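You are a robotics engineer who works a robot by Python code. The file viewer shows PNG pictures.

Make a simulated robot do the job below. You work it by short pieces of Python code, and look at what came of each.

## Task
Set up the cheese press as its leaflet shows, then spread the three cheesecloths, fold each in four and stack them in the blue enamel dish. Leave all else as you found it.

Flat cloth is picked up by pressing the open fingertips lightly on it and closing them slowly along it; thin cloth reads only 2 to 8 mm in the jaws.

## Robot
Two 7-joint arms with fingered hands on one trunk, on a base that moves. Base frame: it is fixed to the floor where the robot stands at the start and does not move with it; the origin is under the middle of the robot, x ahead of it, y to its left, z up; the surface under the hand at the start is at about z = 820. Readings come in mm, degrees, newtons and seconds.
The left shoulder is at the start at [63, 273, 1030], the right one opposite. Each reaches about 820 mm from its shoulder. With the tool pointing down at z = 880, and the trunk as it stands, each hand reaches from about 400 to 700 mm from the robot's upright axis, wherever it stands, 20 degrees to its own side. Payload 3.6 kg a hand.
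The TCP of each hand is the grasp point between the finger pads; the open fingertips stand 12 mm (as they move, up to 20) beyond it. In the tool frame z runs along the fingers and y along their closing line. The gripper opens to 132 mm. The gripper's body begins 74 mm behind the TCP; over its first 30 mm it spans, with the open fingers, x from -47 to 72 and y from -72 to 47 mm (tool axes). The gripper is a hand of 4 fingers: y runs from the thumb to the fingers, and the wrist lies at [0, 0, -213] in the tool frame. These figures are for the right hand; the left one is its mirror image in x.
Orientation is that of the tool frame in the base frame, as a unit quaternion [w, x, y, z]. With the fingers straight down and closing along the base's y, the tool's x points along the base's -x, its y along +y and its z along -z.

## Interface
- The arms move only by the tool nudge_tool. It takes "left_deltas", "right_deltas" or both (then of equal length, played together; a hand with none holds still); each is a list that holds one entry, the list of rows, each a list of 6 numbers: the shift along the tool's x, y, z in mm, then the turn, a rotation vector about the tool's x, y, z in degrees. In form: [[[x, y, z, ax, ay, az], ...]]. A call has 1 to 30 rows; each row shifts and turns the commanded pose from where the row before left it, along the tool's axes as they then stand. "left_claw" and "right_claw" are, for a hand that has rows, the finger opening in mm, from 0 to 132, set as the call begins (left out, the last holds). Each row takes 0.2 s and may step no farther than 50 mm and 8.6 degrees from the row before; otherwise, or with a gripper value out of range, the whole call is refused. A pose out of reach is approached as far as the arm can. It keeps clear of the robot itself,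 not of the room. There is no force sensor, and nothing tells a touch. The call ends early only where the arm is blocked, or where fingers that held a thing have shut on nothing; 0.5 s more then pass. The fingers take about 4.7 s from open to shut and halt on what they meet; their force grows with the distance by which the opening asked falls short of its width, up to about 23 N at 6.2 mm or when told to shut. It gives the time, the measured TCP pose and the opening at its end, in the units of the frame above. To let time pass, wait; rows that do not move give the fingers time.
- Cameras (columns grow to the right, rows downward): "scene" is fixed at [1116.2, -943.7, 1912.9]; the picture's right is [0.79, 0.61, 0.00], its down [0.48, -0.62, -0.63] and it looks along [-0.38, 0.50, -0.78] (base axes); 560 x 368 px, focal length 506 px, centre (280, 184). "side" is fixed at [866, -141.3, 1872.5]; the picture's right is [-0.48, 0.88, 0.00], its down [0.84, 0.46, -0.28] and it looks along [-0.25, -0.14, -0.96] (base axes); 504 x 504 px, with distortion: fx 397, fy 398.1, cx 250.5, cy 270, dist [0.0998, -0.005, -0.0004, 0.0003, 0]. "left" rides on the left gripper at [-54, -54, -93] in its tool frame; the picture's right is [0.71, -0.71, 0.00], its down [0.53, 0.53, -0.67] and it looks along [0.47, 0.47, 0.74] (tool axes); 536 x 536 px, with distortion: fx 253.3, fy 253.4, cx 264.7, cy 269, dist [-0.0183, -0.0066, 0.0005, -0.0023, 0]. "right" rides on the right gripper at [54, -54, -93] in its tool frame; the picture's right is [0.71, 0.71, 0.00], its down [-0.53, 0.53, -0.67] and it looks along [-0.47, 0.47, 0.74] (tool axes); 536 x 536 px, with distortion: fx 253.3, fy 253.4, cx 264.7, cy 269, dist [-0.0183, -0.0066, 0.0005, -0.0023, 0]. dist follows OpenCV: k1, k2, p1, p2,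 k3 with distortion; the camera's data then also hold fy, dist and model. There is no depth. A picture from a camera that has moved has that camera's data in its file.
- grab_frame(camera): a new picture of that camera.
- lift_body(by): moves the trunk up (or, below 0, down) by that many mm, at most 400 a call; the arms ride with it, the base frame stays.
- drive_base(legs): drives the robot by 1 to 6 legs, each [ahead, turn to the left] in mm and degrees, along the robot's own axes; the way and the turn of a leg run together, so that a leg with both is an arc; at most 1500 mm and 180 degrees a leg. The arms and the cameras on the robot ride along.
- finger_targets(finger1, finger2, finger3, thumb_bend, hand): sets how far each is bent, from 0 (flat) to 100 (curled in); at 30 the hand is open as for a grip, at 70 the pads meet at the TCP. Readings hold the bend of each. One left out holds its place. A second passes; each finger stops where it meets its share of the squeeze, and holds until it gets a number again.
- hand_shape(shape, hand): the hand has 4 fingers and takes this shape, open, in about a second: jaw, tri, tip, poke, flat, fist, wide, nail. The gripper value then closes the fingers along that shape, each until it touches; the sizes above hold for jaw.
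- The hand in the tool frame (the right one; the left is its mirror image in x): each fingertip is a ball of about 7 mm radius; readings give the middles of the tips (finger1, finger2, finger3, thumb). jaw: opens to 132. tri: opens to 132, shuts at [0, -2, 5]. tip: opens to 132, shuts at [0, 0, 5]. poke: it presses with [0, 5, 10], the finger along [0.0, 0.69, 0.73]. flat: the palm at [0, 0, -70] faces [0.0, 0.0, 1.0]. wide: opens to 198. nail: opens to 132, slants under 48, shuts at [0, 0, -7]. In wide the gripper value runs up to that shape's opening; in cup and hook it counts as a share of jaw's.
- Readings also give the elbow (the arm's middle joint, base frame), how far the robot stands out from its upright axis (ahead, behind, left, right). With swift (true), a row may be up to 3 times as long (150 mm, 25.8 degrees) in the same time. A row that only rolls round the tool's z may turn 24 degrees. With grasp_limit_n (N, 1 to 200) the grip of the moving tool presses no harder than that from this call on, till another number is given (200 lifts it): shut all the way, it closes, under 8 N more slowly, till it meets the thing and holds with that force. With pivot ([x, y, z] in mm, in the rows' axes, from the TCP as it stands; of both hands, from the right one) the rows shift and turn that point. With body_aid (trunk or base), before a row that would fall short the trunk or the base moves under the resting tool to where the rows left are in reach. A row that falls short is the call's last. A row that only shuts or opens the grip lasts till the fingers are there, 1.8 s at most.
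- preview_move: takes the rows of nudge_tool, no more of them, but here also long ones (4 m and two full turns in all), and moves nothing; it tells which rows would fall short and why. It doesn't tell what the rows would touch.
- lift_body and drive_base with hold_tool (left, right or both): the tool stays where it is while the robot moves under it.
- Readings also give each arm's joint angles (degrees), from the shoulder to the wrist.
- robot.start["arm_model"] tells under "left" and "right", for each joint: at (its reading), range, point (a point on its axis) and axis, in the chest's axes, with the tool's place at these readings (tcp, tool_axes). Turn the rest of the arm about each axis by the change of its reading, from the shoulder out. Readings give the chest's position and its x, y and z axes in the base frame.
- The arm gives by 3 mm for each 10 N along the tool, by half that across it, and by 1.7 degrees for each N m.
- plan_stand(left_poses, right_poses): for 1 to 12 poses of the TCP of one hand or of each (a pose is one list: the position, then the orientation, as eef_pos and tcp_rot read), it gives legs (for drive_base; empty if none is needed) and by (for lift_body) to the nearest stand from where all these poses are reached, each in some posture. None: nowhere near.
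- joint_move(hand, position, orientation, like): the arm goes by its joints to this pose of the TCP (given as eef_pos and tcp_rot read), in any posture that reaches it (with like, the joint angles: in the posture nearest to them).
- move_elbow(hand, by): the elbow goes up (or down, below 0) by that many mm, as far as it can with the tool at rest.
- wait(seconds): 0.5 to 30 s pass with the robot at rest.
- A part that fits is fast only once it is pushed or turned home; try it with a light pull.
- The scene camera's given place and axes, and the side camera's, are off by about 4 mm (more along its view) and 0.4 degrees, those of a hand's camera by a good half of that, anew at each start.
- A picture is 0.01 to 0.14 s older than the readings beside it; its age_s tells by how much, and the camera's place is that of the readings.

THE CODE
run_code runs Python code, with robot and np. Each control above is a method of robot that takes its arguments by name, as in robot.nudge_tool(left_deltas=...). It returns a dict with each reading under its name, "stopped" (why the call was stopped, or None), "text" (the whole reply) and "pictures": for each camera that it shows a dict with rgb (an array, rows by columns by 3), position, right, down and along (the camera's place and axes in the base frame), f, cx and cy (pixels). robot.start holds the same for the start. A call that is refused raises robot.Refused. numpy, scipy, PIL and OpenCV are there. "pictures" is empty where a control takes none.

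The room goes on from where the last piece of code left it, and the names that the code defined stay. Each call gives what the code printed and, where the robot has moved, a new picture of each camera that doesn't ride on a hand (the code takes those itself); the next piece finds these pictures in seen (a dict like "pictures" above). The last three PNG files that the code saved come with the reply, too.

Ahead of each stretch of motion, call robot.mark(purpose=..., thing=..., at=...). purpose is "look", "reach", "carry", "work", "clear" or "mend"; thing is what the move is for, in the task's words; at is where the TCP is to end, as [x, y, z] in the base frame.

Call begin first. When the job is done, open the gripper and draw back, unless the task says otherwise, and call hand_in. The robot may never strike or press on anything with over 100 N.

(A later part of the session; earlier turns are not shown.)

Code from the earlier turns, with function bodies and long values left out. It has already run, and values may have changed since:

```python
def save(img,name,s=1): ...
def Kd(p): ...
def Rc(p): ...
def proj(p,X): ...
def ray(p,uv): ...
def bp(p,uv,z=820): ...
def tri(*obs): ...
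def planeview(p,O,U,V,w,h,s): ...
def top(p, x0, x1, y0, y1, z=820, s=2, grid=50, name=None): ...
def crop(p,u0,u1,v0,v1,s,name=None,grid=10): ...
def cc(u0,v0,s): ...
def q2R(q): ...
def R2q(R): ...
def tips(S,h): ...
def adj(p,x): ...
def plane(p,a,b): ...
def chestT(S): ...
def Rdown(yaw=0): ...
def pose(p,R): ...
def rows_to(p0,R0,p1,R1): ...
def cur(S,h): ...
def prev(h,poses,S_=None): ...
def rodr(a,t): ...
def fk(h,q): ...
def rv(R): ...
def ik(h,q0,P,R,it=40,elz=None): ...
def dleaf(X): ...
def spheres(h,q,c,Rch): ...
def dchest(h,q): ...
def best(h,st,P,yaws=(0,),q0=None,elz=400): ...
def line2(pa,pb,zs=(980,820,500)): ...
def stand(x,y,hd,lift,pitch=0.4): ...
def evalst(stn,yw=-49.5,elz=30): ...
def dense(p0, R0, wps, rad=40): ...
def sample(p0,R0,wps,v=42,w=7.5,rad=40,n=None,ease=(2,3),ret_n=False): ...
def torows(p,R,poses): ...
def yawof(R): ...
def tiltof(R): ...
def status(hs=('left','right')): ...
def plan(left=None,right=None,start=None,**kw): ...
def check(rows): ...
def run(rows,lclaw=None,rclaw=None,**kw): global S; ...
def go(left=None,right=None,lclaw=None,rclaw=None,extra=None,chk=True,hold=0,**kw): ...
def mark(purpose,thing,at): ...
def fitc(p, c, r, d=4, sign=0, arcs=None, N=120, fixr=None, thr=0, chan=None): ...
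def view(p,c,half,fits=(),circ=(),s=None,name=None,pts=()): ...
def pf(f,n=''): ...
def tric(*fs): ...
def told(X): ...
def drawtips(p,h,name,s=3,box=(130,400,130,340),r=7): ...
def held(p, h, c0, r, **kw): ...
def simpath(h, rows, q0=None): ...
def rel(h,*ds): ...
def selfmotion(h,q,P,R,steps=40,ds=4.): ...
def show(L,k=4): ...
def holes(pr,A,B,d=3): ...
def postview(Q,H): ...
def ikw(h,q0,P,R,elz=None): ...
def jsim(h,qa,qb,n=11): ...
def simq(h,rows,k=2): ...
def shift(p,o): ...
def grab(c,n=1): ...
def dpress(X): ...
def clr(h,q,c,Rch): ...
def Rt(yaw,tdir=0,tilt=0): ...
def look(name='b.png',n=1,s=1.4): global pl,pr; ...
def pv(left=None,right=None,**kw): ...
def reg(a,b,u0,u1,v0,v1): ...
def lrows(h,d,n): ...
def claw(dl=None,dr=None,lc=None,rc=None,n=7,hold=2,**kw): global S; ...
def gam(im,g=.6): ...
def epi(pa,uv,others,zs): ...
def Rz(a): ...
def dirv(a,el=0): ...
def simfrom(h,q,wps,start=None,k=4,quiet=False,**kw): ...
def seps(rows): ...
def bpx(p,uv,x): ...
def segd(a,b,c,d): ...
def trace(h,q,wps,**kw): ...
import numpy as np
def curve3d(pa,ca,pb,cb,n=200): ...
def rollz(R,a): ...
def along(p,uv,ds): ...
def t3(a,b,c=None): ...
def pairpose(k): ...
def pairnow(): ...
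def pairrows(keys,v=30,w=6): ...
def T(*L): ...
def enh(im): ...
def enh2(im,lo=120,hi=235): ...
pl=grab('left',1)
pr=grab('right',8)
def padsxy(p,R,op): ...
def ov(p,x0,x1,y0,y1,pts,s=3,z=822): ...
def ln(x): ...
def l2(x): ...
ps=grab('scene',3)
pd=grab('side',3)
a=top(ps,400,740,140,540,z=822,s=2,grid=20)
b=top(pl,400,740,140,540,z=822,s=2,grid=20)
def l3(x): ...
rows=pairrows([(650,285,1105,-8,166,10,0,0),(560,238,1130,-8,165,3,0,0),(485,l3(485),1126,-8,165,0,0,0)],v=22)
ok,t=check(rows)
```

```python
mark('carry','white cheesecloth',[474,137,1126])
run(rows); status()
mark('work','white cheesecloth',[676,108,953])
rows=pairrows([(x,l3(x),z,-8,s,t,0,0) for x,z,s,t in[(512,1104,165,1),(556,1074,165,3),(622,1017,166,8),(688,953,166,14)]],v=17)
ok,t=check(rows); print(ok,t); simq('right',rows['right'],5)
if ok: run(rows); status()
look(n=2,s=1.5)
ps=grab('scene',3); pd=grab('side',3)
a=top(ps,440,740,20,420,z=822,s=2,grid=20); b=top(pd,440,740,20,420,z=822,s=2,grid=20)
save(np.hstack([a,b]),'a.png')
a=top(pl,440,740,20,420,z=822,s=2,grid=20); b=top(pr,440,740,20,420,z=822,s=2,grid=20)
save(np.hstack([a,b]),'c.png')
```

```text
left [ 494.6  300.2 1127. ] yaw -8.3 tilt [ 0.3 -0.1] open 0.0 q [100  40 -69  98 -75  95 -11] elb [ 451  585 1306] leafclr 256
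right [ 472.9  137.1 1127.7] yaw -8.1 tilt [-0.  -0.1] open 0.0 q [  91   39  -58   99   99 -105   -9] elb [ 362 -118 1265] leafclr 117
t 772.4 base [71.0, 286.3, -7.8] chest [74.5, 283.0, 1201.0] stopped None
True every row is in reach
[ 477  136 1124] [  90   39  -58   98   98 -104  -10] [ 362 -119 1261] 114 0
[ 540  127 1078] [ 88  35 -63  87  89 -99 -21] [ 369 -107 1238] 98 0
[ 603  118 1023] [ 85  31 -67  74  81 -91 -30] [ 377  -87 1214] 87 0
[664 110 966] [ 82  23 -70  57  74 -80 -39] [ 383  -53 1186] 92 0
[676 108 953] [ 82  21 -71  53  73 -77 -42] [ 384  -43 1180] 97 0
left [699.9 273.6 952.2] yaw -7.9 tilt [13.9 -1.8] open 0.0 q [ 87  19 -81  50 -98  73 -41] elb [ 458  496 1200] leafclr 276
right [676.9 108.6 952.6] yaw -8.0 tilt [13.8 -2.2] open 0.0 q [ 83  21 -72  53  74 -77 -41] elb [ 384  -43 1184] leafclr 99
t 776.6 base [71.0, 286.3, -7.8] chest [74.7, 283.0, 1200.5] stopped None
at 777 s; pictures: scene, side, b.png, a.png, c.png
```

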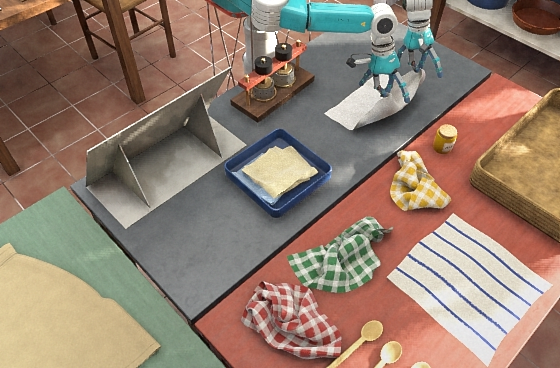

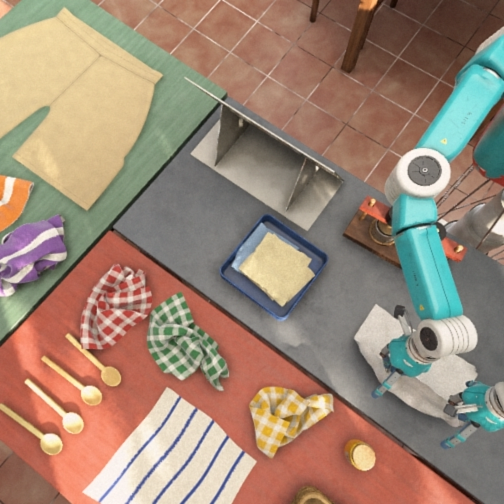

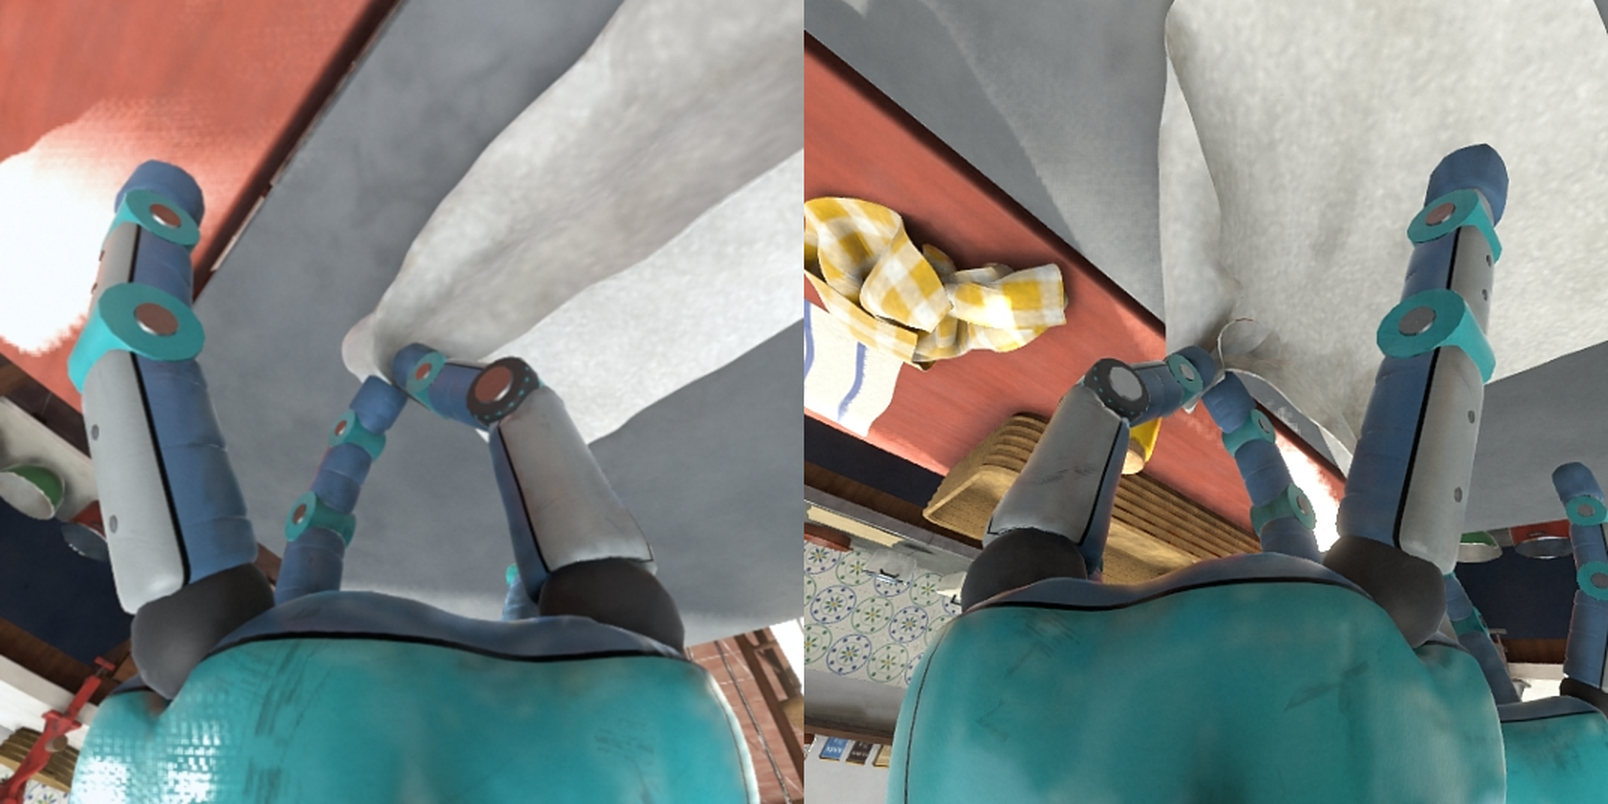

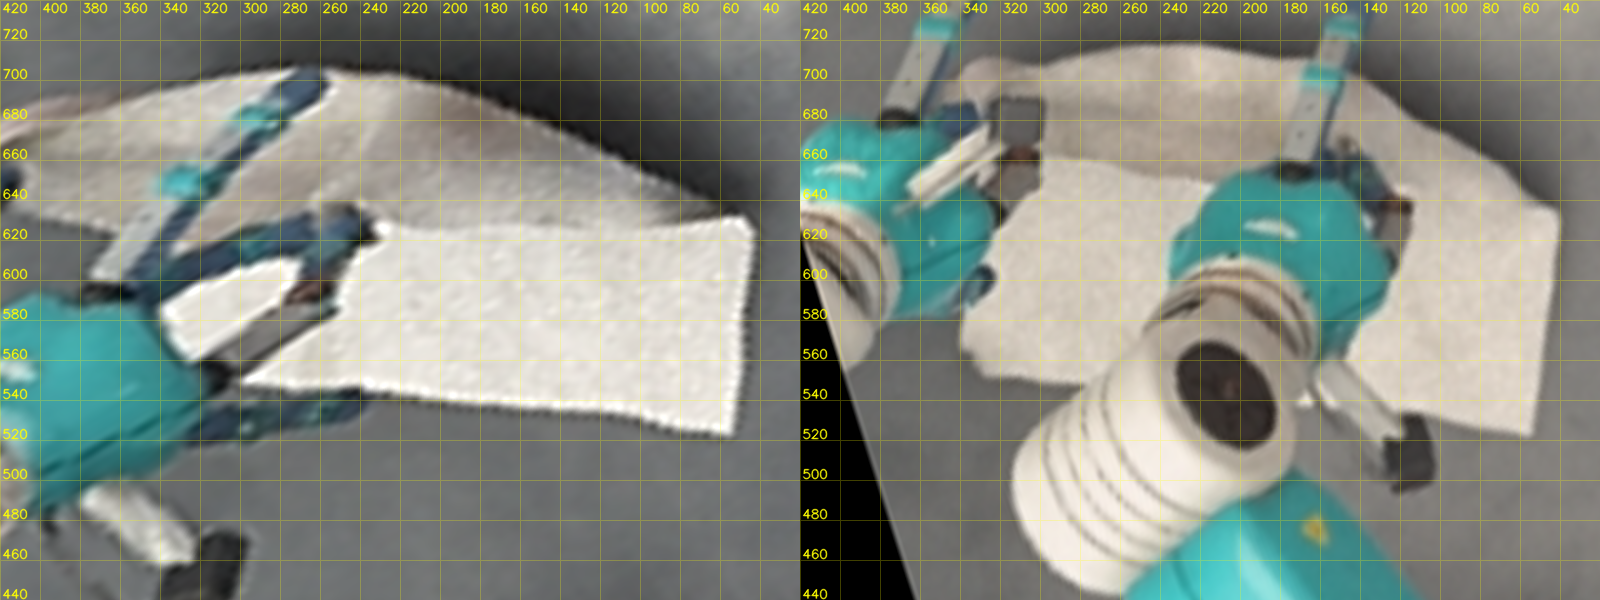

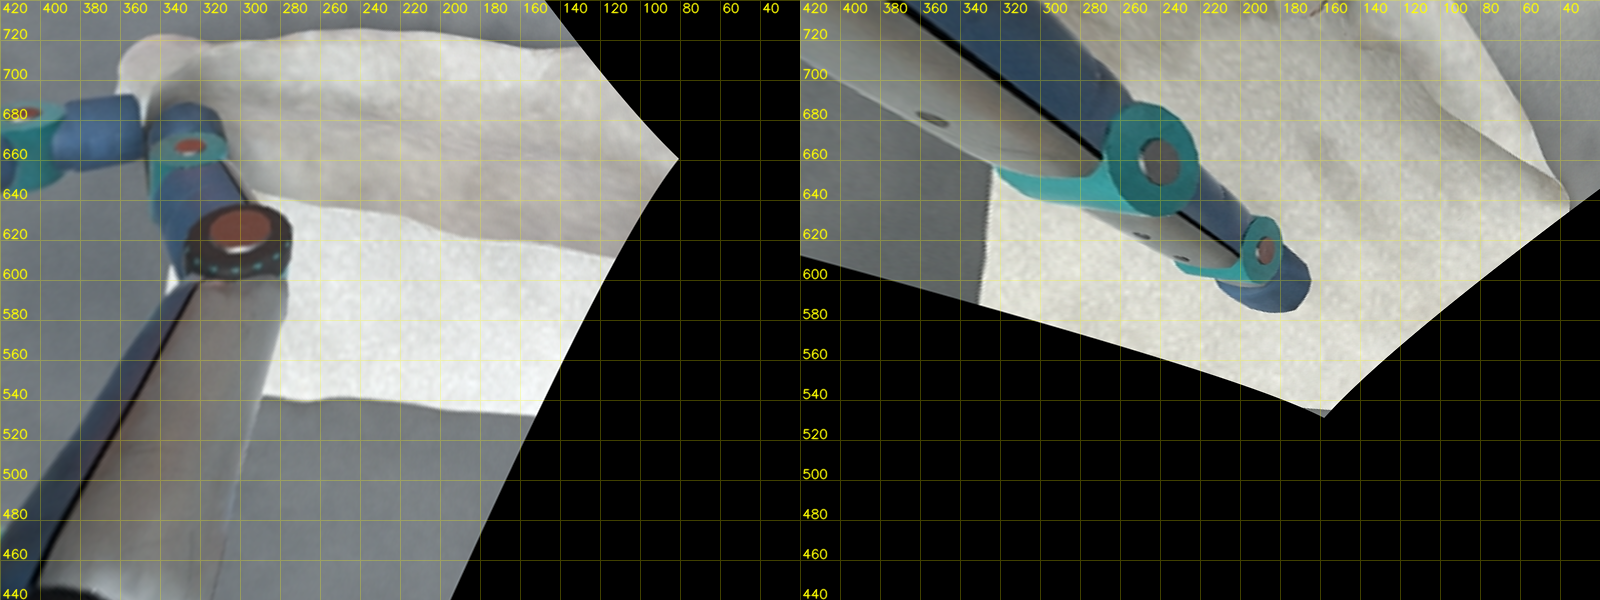

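```python
mark('work','white cheesecloth',[543,118,850])
rows=pairrows([(668,191,943,-7.5,167,11,0,0),(624,195,918,-7,167,6,0,0),(585,198,888,-6,168,2,0,0),(551,202,851,-5.3,168,0,0,0)],v=16)
ok,t=check(rows); print(ok,t); simq('right',rows['right'],3)
if ok: run(rows); status()
look(n=2,s=1.5)
ps=grab('scene',3); pd=grab('side',3)
a=top(ps,480,740,20,380,z=822,s=2.2,grid=20); b=top(pd,480,740,20,380,z=822,s=2.2,grid=20)
save(np.hstack([a,b]),'a.png')
a=top(pl,480,740,20,380,z=822,s=2.2,grid=20); b=top(pr,480,740,20,380,z=822,s=2.2,grid=20)
save(np.hstack([a,b]),'c.png')
```

```text
True every row is in reach
[672 108 950] [ 82  22 -72  53  75 -77 -41] [ 384  -45 1181] 96 0
[639 109 933] [ 80  24 -72  61  76 -80 -38] [ 379  -63 1172] 76 0
[603 113 910] [ 77  26 -73  68  77 -81 -35] [ 373  -78 1158] 56 0
[572 115 883] [ 74  28 -74  73  77 -81 -32] [ 366  -89 1143] 39 0
[546 118 855] [ 71  28 -76  77  76 -80 -30] [ 360  -96 1126] 27 0
[543 118 851] [ 70  28 -76  77  76 -79 -30] [ 359  -96 1124] 25 0
left [558.2 285.5 851. ] yaw -5.3 tilt [-0.  -0.2] open 0.0 q [ 77  25 -85  76 -98  74 -21] elb [ 456  544 1150] leafclr 166
right [542.5 118.2 850.7] yaw -5.3 tilt [ 0.2 -0. ] open 0.0 q [ 70  28 -76  78  76 -79 -29] elb [ 358  -98 1126] leafclr 24
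t 779.9 base [71.0, 286.3, -7.8] chest [74.6, 283.0, 1201.0] stopped None
at 781 s; pictures: scene, side, b.png, a.png, c.png
```

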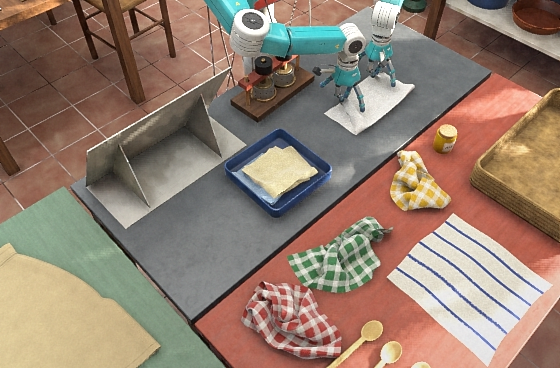

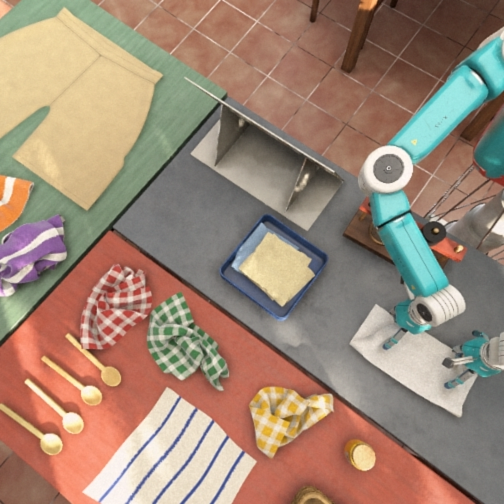

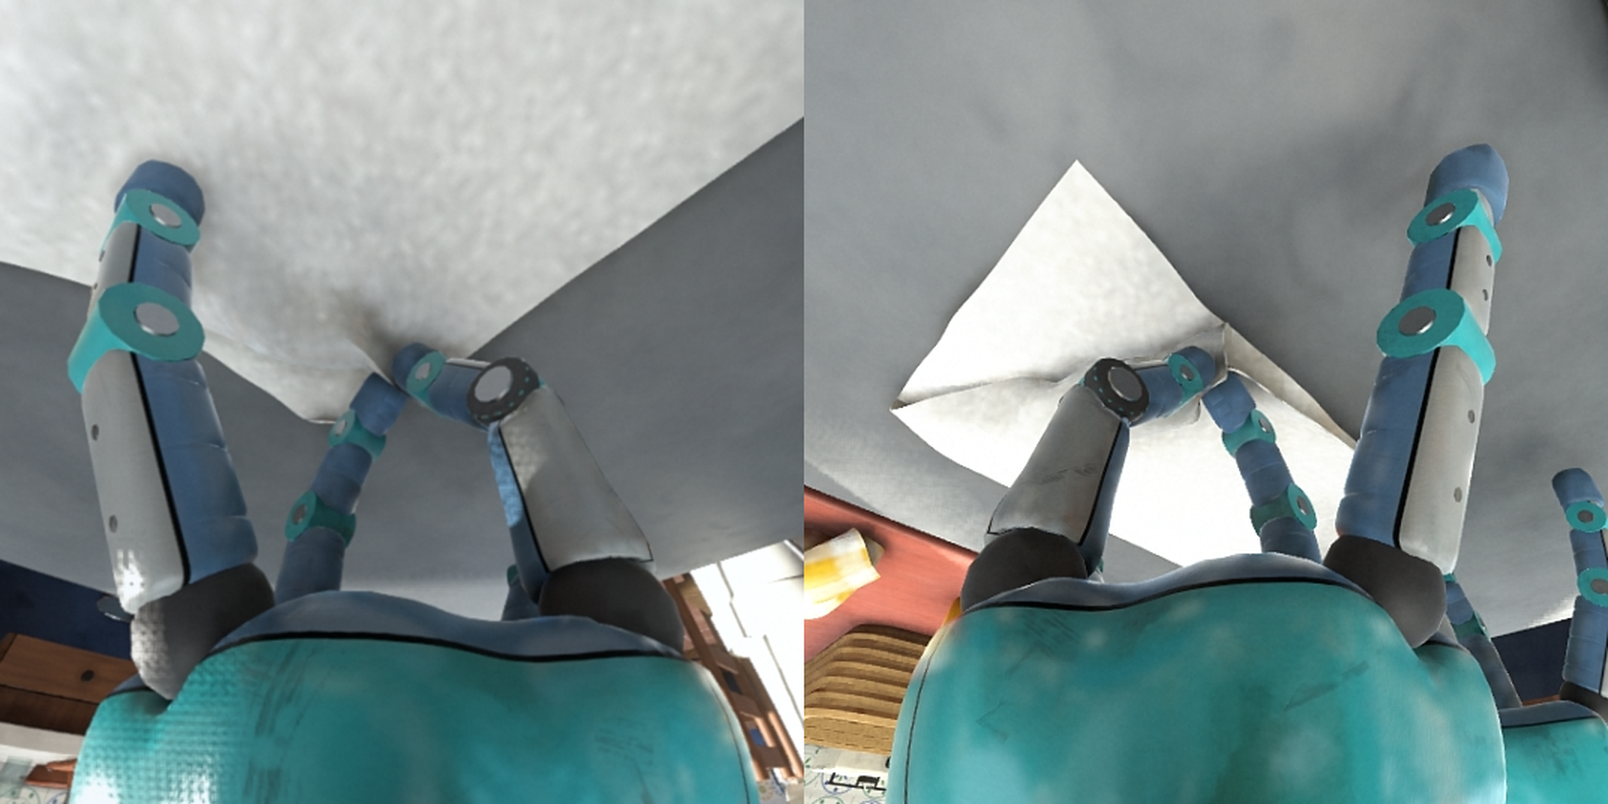

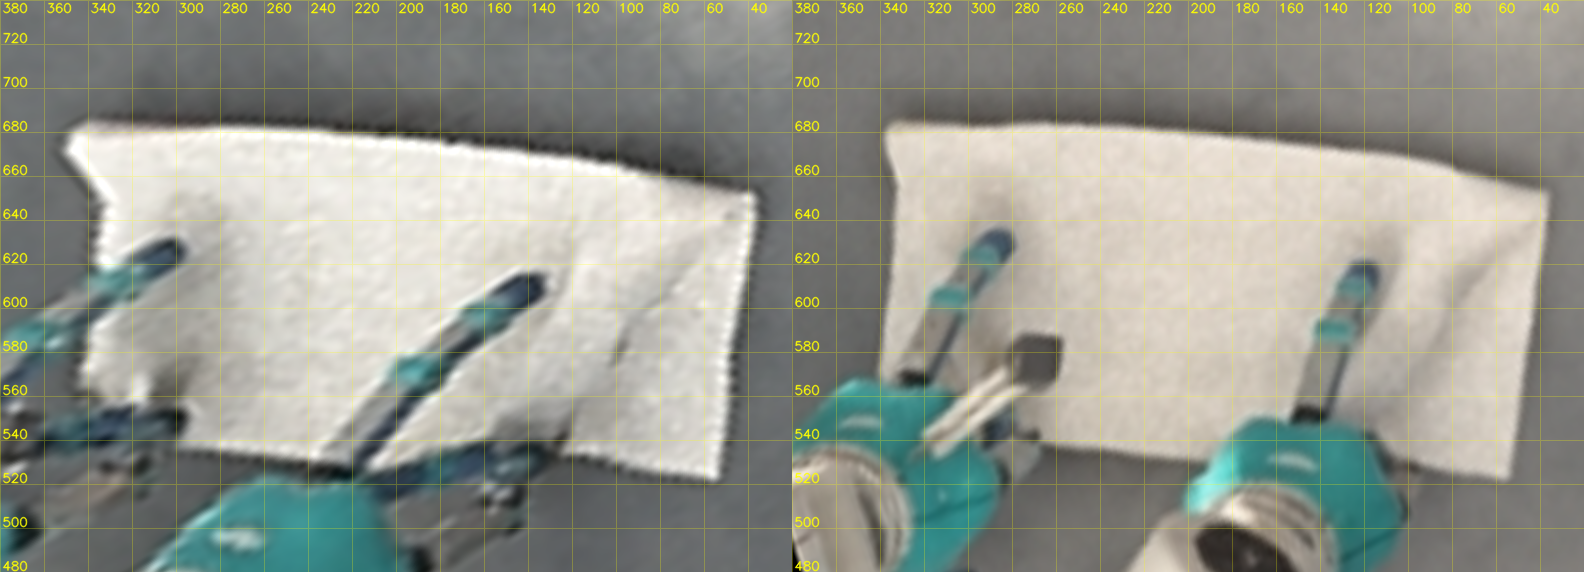

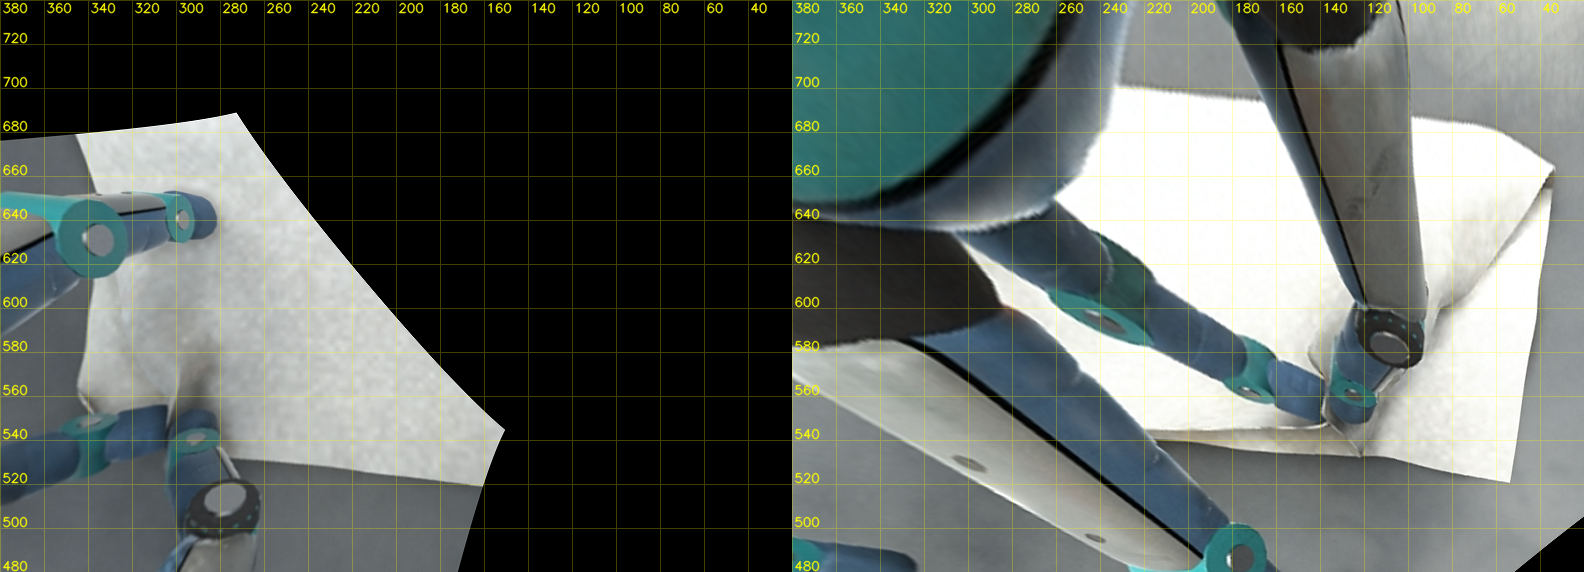

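```python
mark('work','white cheesecloth',[546,118,836])
S=robot.move_elbow(hand='right',by=45); status(['right'])
go(left=[((561.5,285.5,835.5),Rdown(-5.3))],right=[((545.5,118,835.5),Rdown(-5.3))],v=8)
mark('clear','white cheesecloth',[543,91,834])
Z=[[0.]*6]
S=robot.nudge_tool(left_deltas=[lrows('left',[1.8,19,-1.5],5)+Z*5],right_deltas=[lrows('right',[-2.5,-27,-2],7)+Z*3],left_claw=40.,right_claw=55.)
status(); look(n=2,s=1.5)
```

```text
right [543.4 118.9 851.7] yaw -5.0 tilt [-0.1  0.3] open 0.0 q [ 80  30 -92  78  88 -68 -28] elb [ 372  -90 1174] leafclr 56
t 781.7 base [71.0, 286.3, -7.8] chest [75.0, 283.1, 1200.4] stopped None
left [561.6 285.4 835.6] yaw -5.3 tilt [-0.4  0.3] open 0.0 q [ 76  23 -85  72 -98  73 -23] elb [ 454  537 1141] leafclr 168
right [545.  117.7 835.4] yaw -5.2 tilt [ 0.2 -0. ] open 0.0 q [ 79  28 -92  76  87 -67 -28] elb [ 372  -86 1164] leafclr 53
t 783.2 base [71.0, 286.3, -7.8] chest [74.8, 283.1, 1200.4] stopped None
left [563.  304.2 834.9] yaw -5.3 tilt [-0.3  0.2] open 39.0 q [ 75  26 -86  75 -98  72 -23] elb [ 455  555 1142] leafclr 180
right [542.4  90.2 833.4] yaw -5.6 tilt [ 0.2 -0. ] open 55.7 q [ 78  32 -92  78  87 -66 -30] elb [ 365 -108 1165] leafclr 37
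t 785.3 base [71.0, 286.3, -7.8] chest [74.8, 283.1, 1200.4] stopped None
at 785 s; pictures: scene, side, b.png
```

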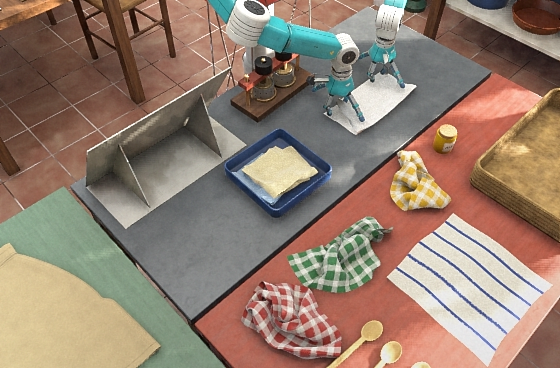

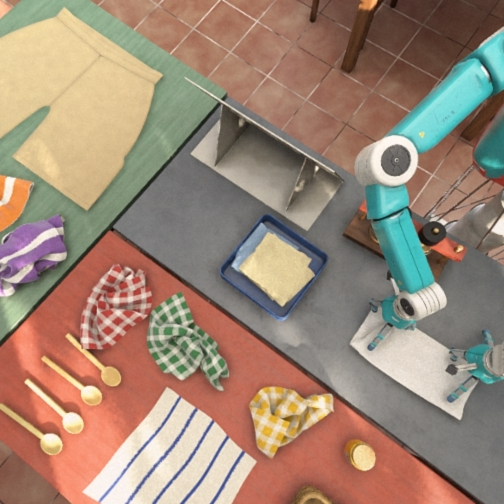

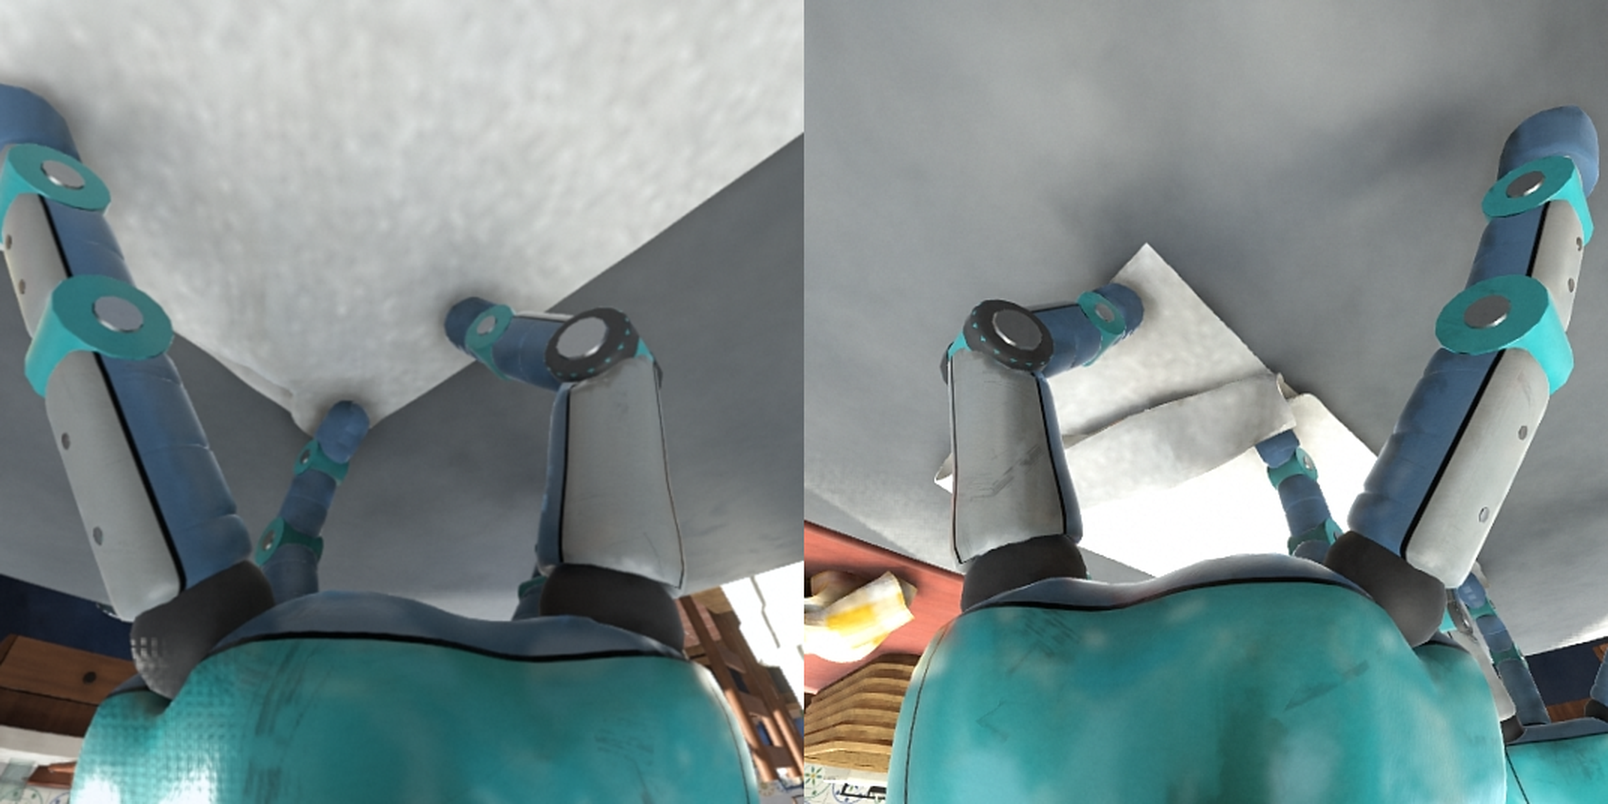

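```python
look(n=4,s=1.5)
crop(pr,150,370,220,370,5,'a.png',grid=10)
ps=grab('scene',5); crop(ps,315,385,90,140,13,'c.png',grid=10)
for uv in [(175,289),(230,270),(313,249),(320,251)]: print('foot',uv,np.round(bp(pr,uv,825)),np.round(bp(pr,uv,832)))
for uv in [(178,338),(250,315),(302,295),(327,283)]: print('crest',uv,np.round(bp(pr,uv,845)),np.round(bp(pr,uv,852)))
print(tips(S,'right').round(1))
```

```text
foot (175, 289) [602.  69. 825.] [594.  68. 832.]
foot (230, 270) [568.  86. 825.] [563.  83. 832.]
foot (313, 249) [528. 112. 825.] [525. 107. 832.]
foot (320, 251) [527. 115. 825.] [524. 110. 832.]
crest (178, 338) [618.  85. 845.] [607.  81. 852.]
crest (250, 315) [572. 105. 845.] [565. 100. 852.]
crest (302, 295) [543. 115. 845.] [538. 109. 852.]
crest (327, 283) [529. 118. 845.] [526. 112. 852.]
[[447.2  99.7 843.1]
 [545.9 125.3 827.8]
 [638.4  80.6 842.7]
 [539.3  55.7 828.1]]
at 785 s; pictures: b.png, a.png, c.png
```

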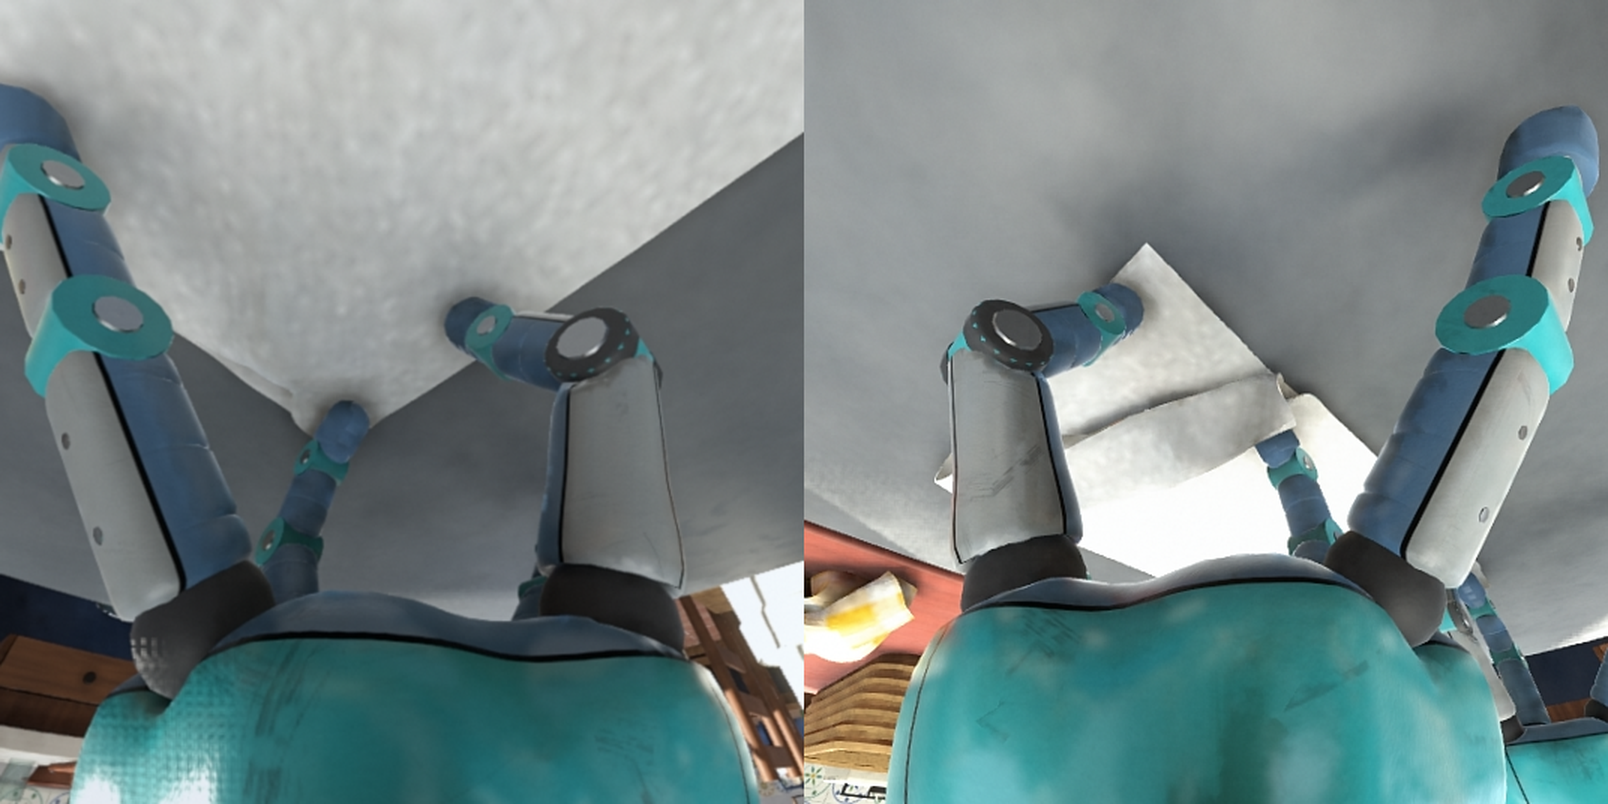

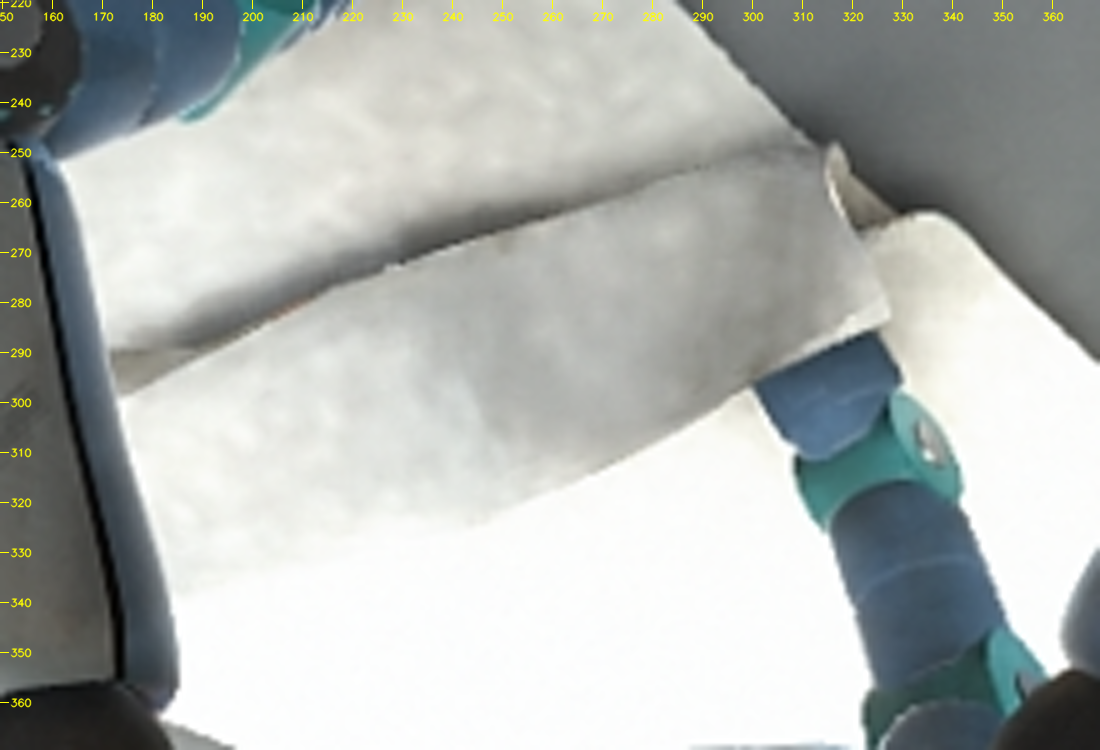

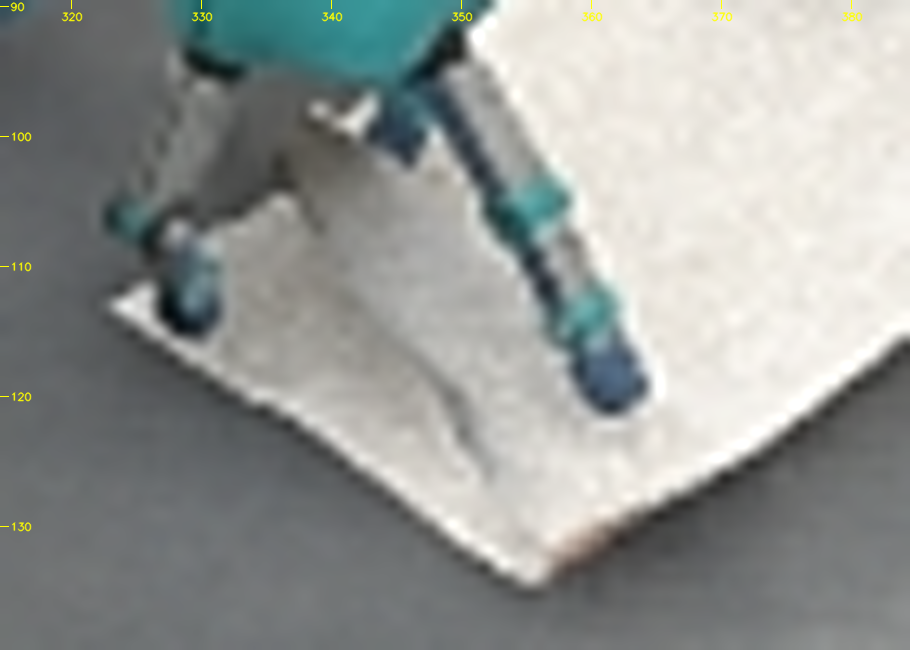

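```python
mark('mend','white cheesecloth',[545,112,845])
S=robot.nudge_tool(right_deltas=[lrows('right',[0,1,11],3)]);
S=robot.nudge_tool(right_deltas=[lrows('right',[1.8,17,0],5)+Z],right_claw=22.)
status(['right']); look(n=2,s=1.5); print(tips(S,'right').round(1))
crop(pr,170,370,200,350,5,'a.png',grid=10)
```

```text
right [544.1 108.  844.3] yaw -5.6 tilt [ 0.2 -0. ] open 21.4 q [ 79  30 -92  78  87 -68 -28] elb [ 369  -97 1168] leafclr 48
t 788.2 base [71.0, 286.3, -7.8] chest [74.9, 283.2, 1200.4] stopped None
[[447.8 117.3 853.5]
 [545.4 125.1 840.1]
 [637.7  98.6 852. ]
 [542.6  90.7 839.4]]
at 788 s; pictures: scene, side, b.png, a.png
```

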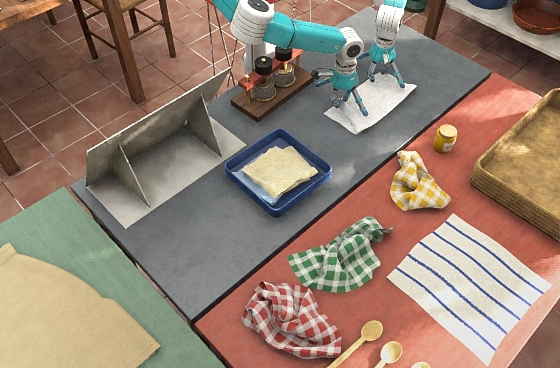

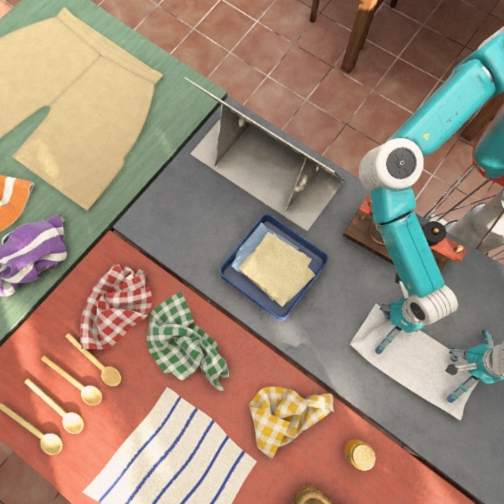

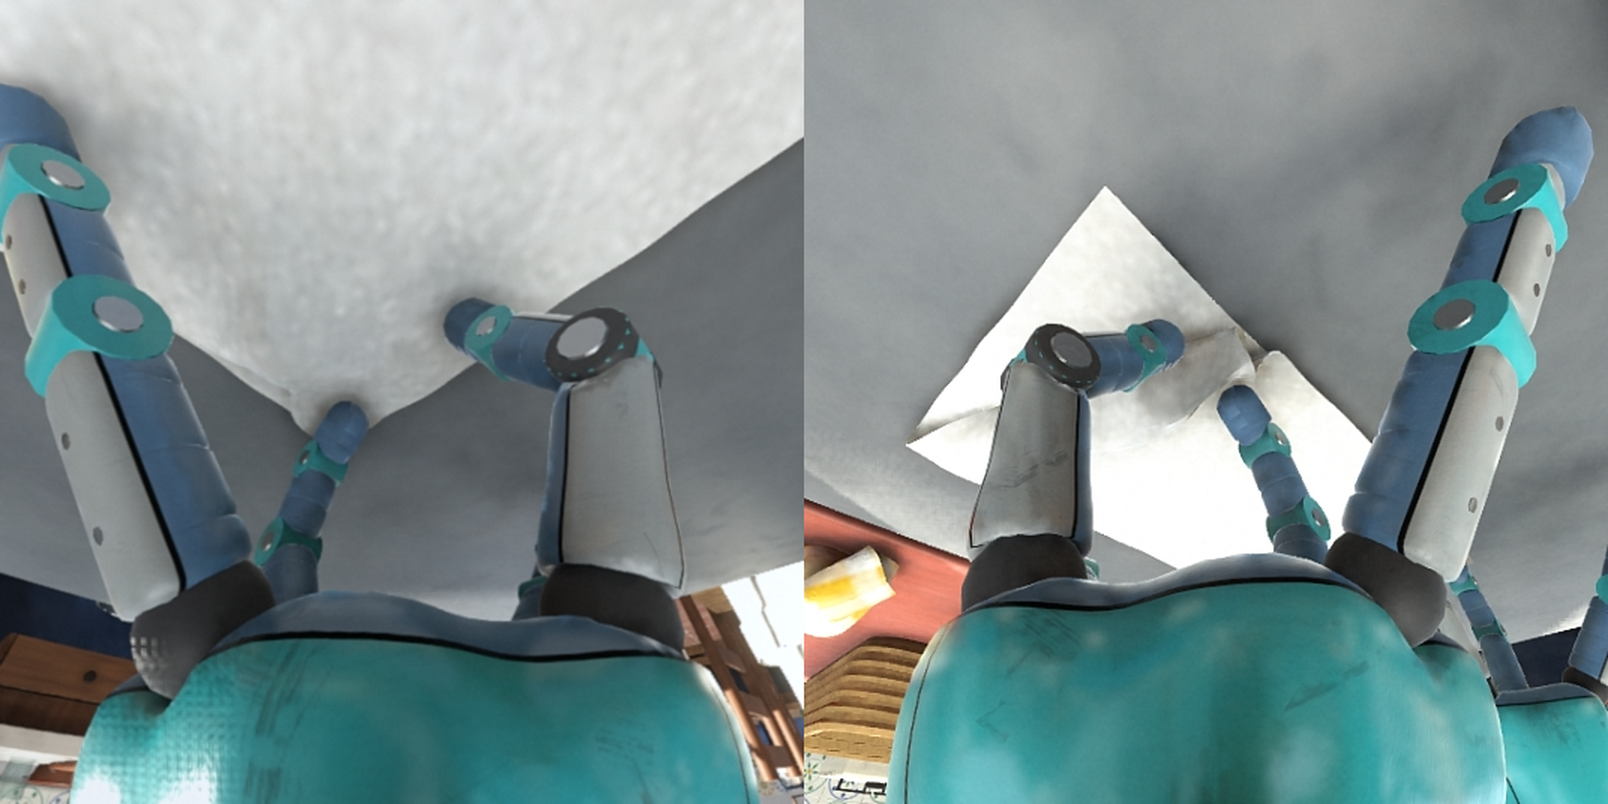

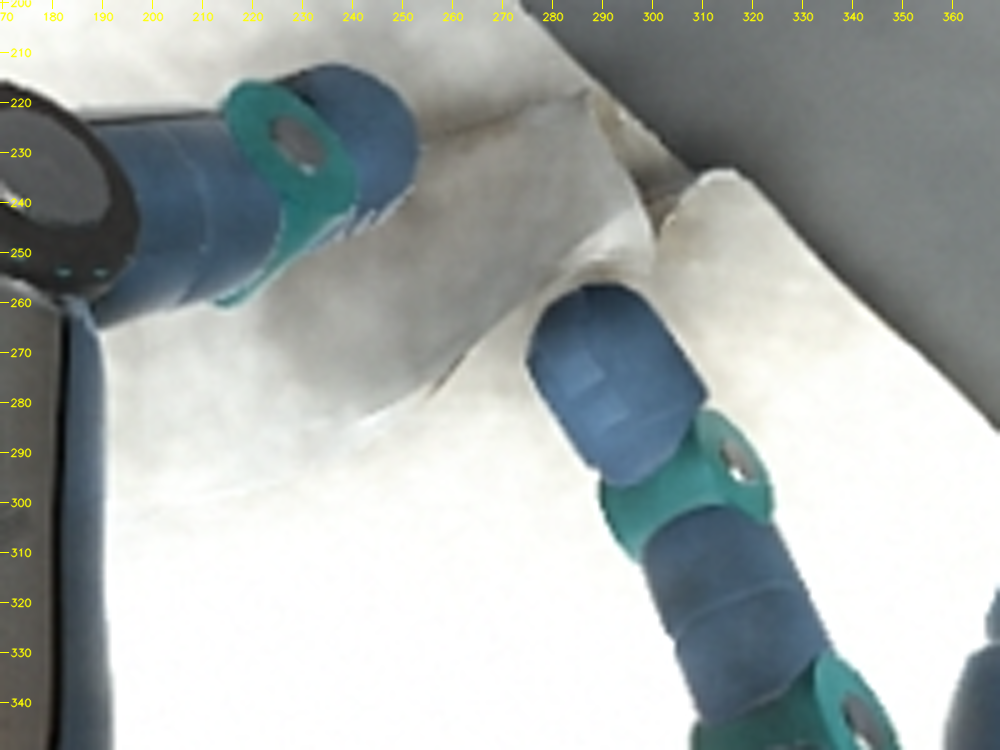

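```python
for z in (838,842,846): print(np.round(bp(pr,(275,261),z)),np.round(bp(pr,(300,252),z)))
mark('mend','white cheesecloth',[545,120,885])
claw(None,[0.7,6,-2],rc=0,n=4,hold=3)
look(n=1); crop(pr,170,370,170,320,5,'a.png',grid=0); print(S['right_fingertips'])
```

```text
[548. 118. 838.] [535. 124. 838.]
[545. 116. 842.] [533. 122. 842.]
[543. 114. 846.] [531. 119. 846.]
right [544.5 113.7 842.4] yaw -5.6 tilt [ 0.2 -0. ] open 0.0 q [ 79  29 -91  77  87 -68 -28] elb [ 371  -92 1166] leafclr 50
t 790.1 base [71.0, 286.3, -7.8] chest [74.8, 283.1, 1200.4] stopped None
[[87.5, -0.2, -3.5], [0.2, 4.9, 8.9], [-89.9, 0.0, -3.0], [-0.3, -6.0, 8.6]]
at 790 s; pictures: scene, side, b.png, a.png
```

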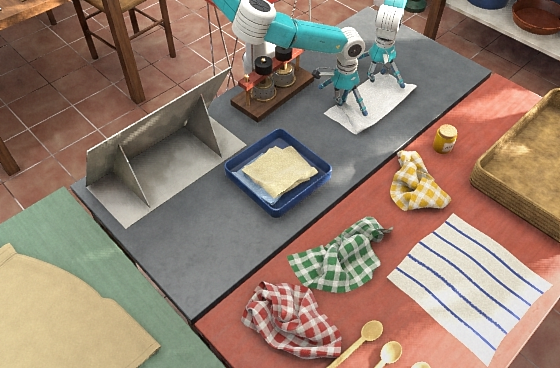

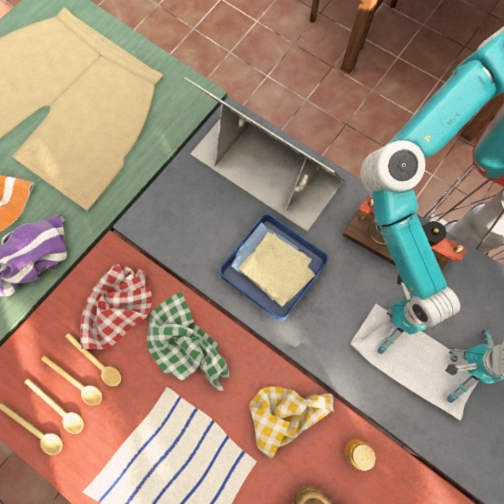

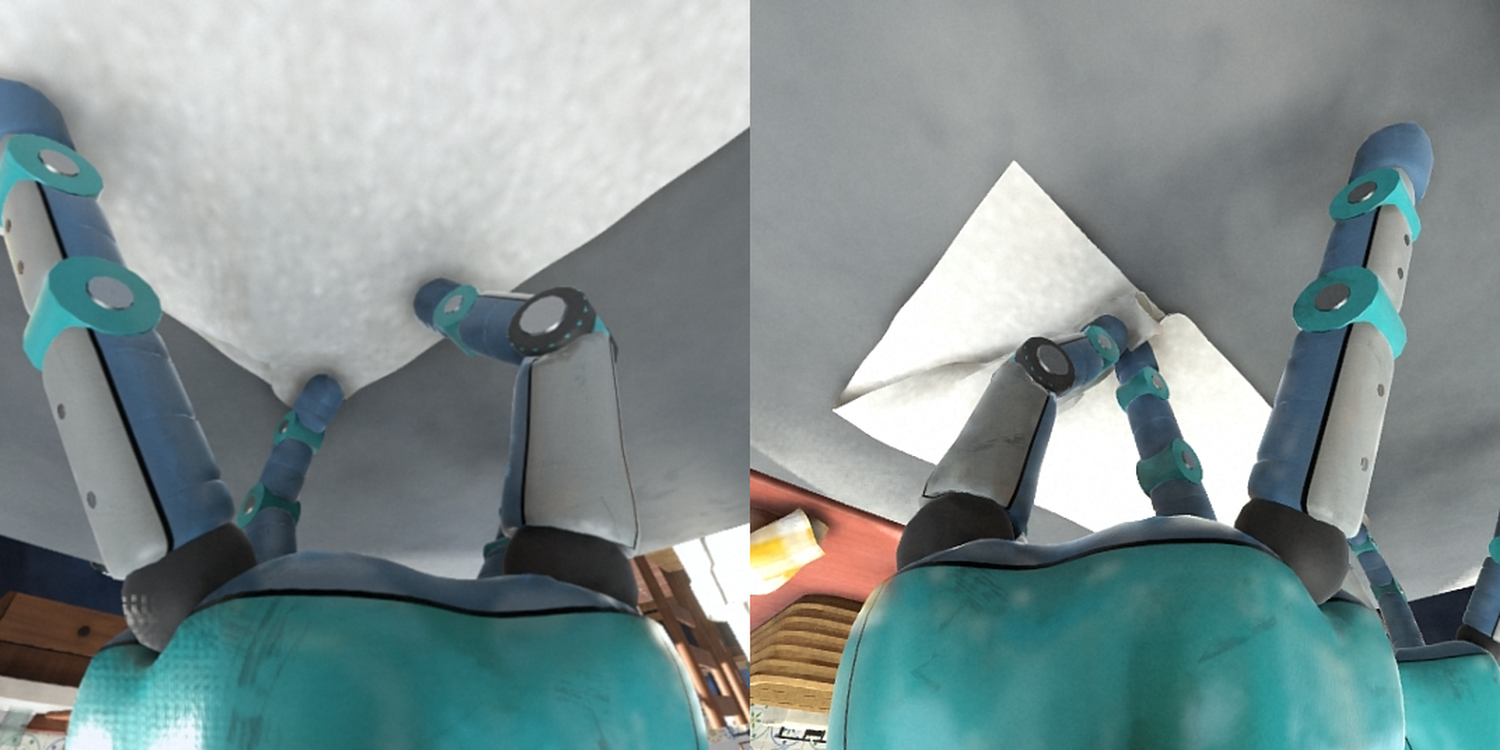

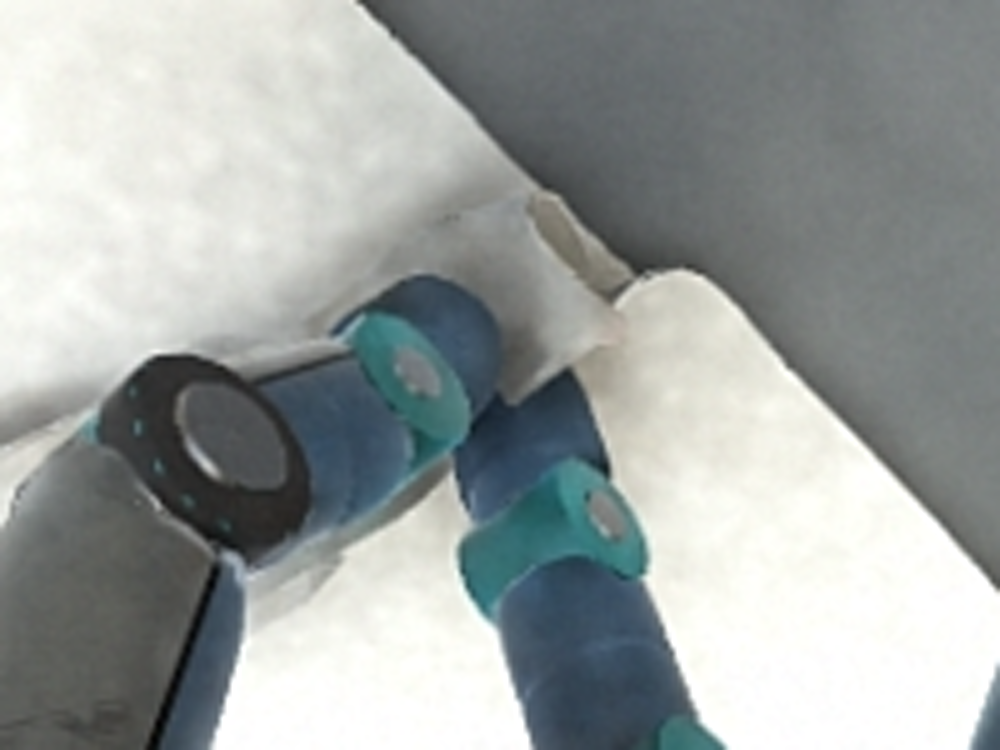

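```python
go(right=[((546,120,888),Rt(-5.5,-95,10))],v=10)
look(n=2); crop(pr,150,380,130,330,4.5,'a.png',grid=10)
ps=grab('scene',4); crop(ps,315,385,80,140,12,'c.png',grid=10)
```

```text
right [546.9 120.5 888.1] yaw -5.3 tilt [ -1.2 -10.3] open 0.0 q [ 87  25 -94  75  90 -78 -25] elb [ 384  -56 1200] leafclr 91
t 791.9 base [71.0, 286.3, -7.8] chest [74.9, 283.2, 1200.6] stopped None
at 792 s; pictures: scene, side, b.png, a.png, c.png
```

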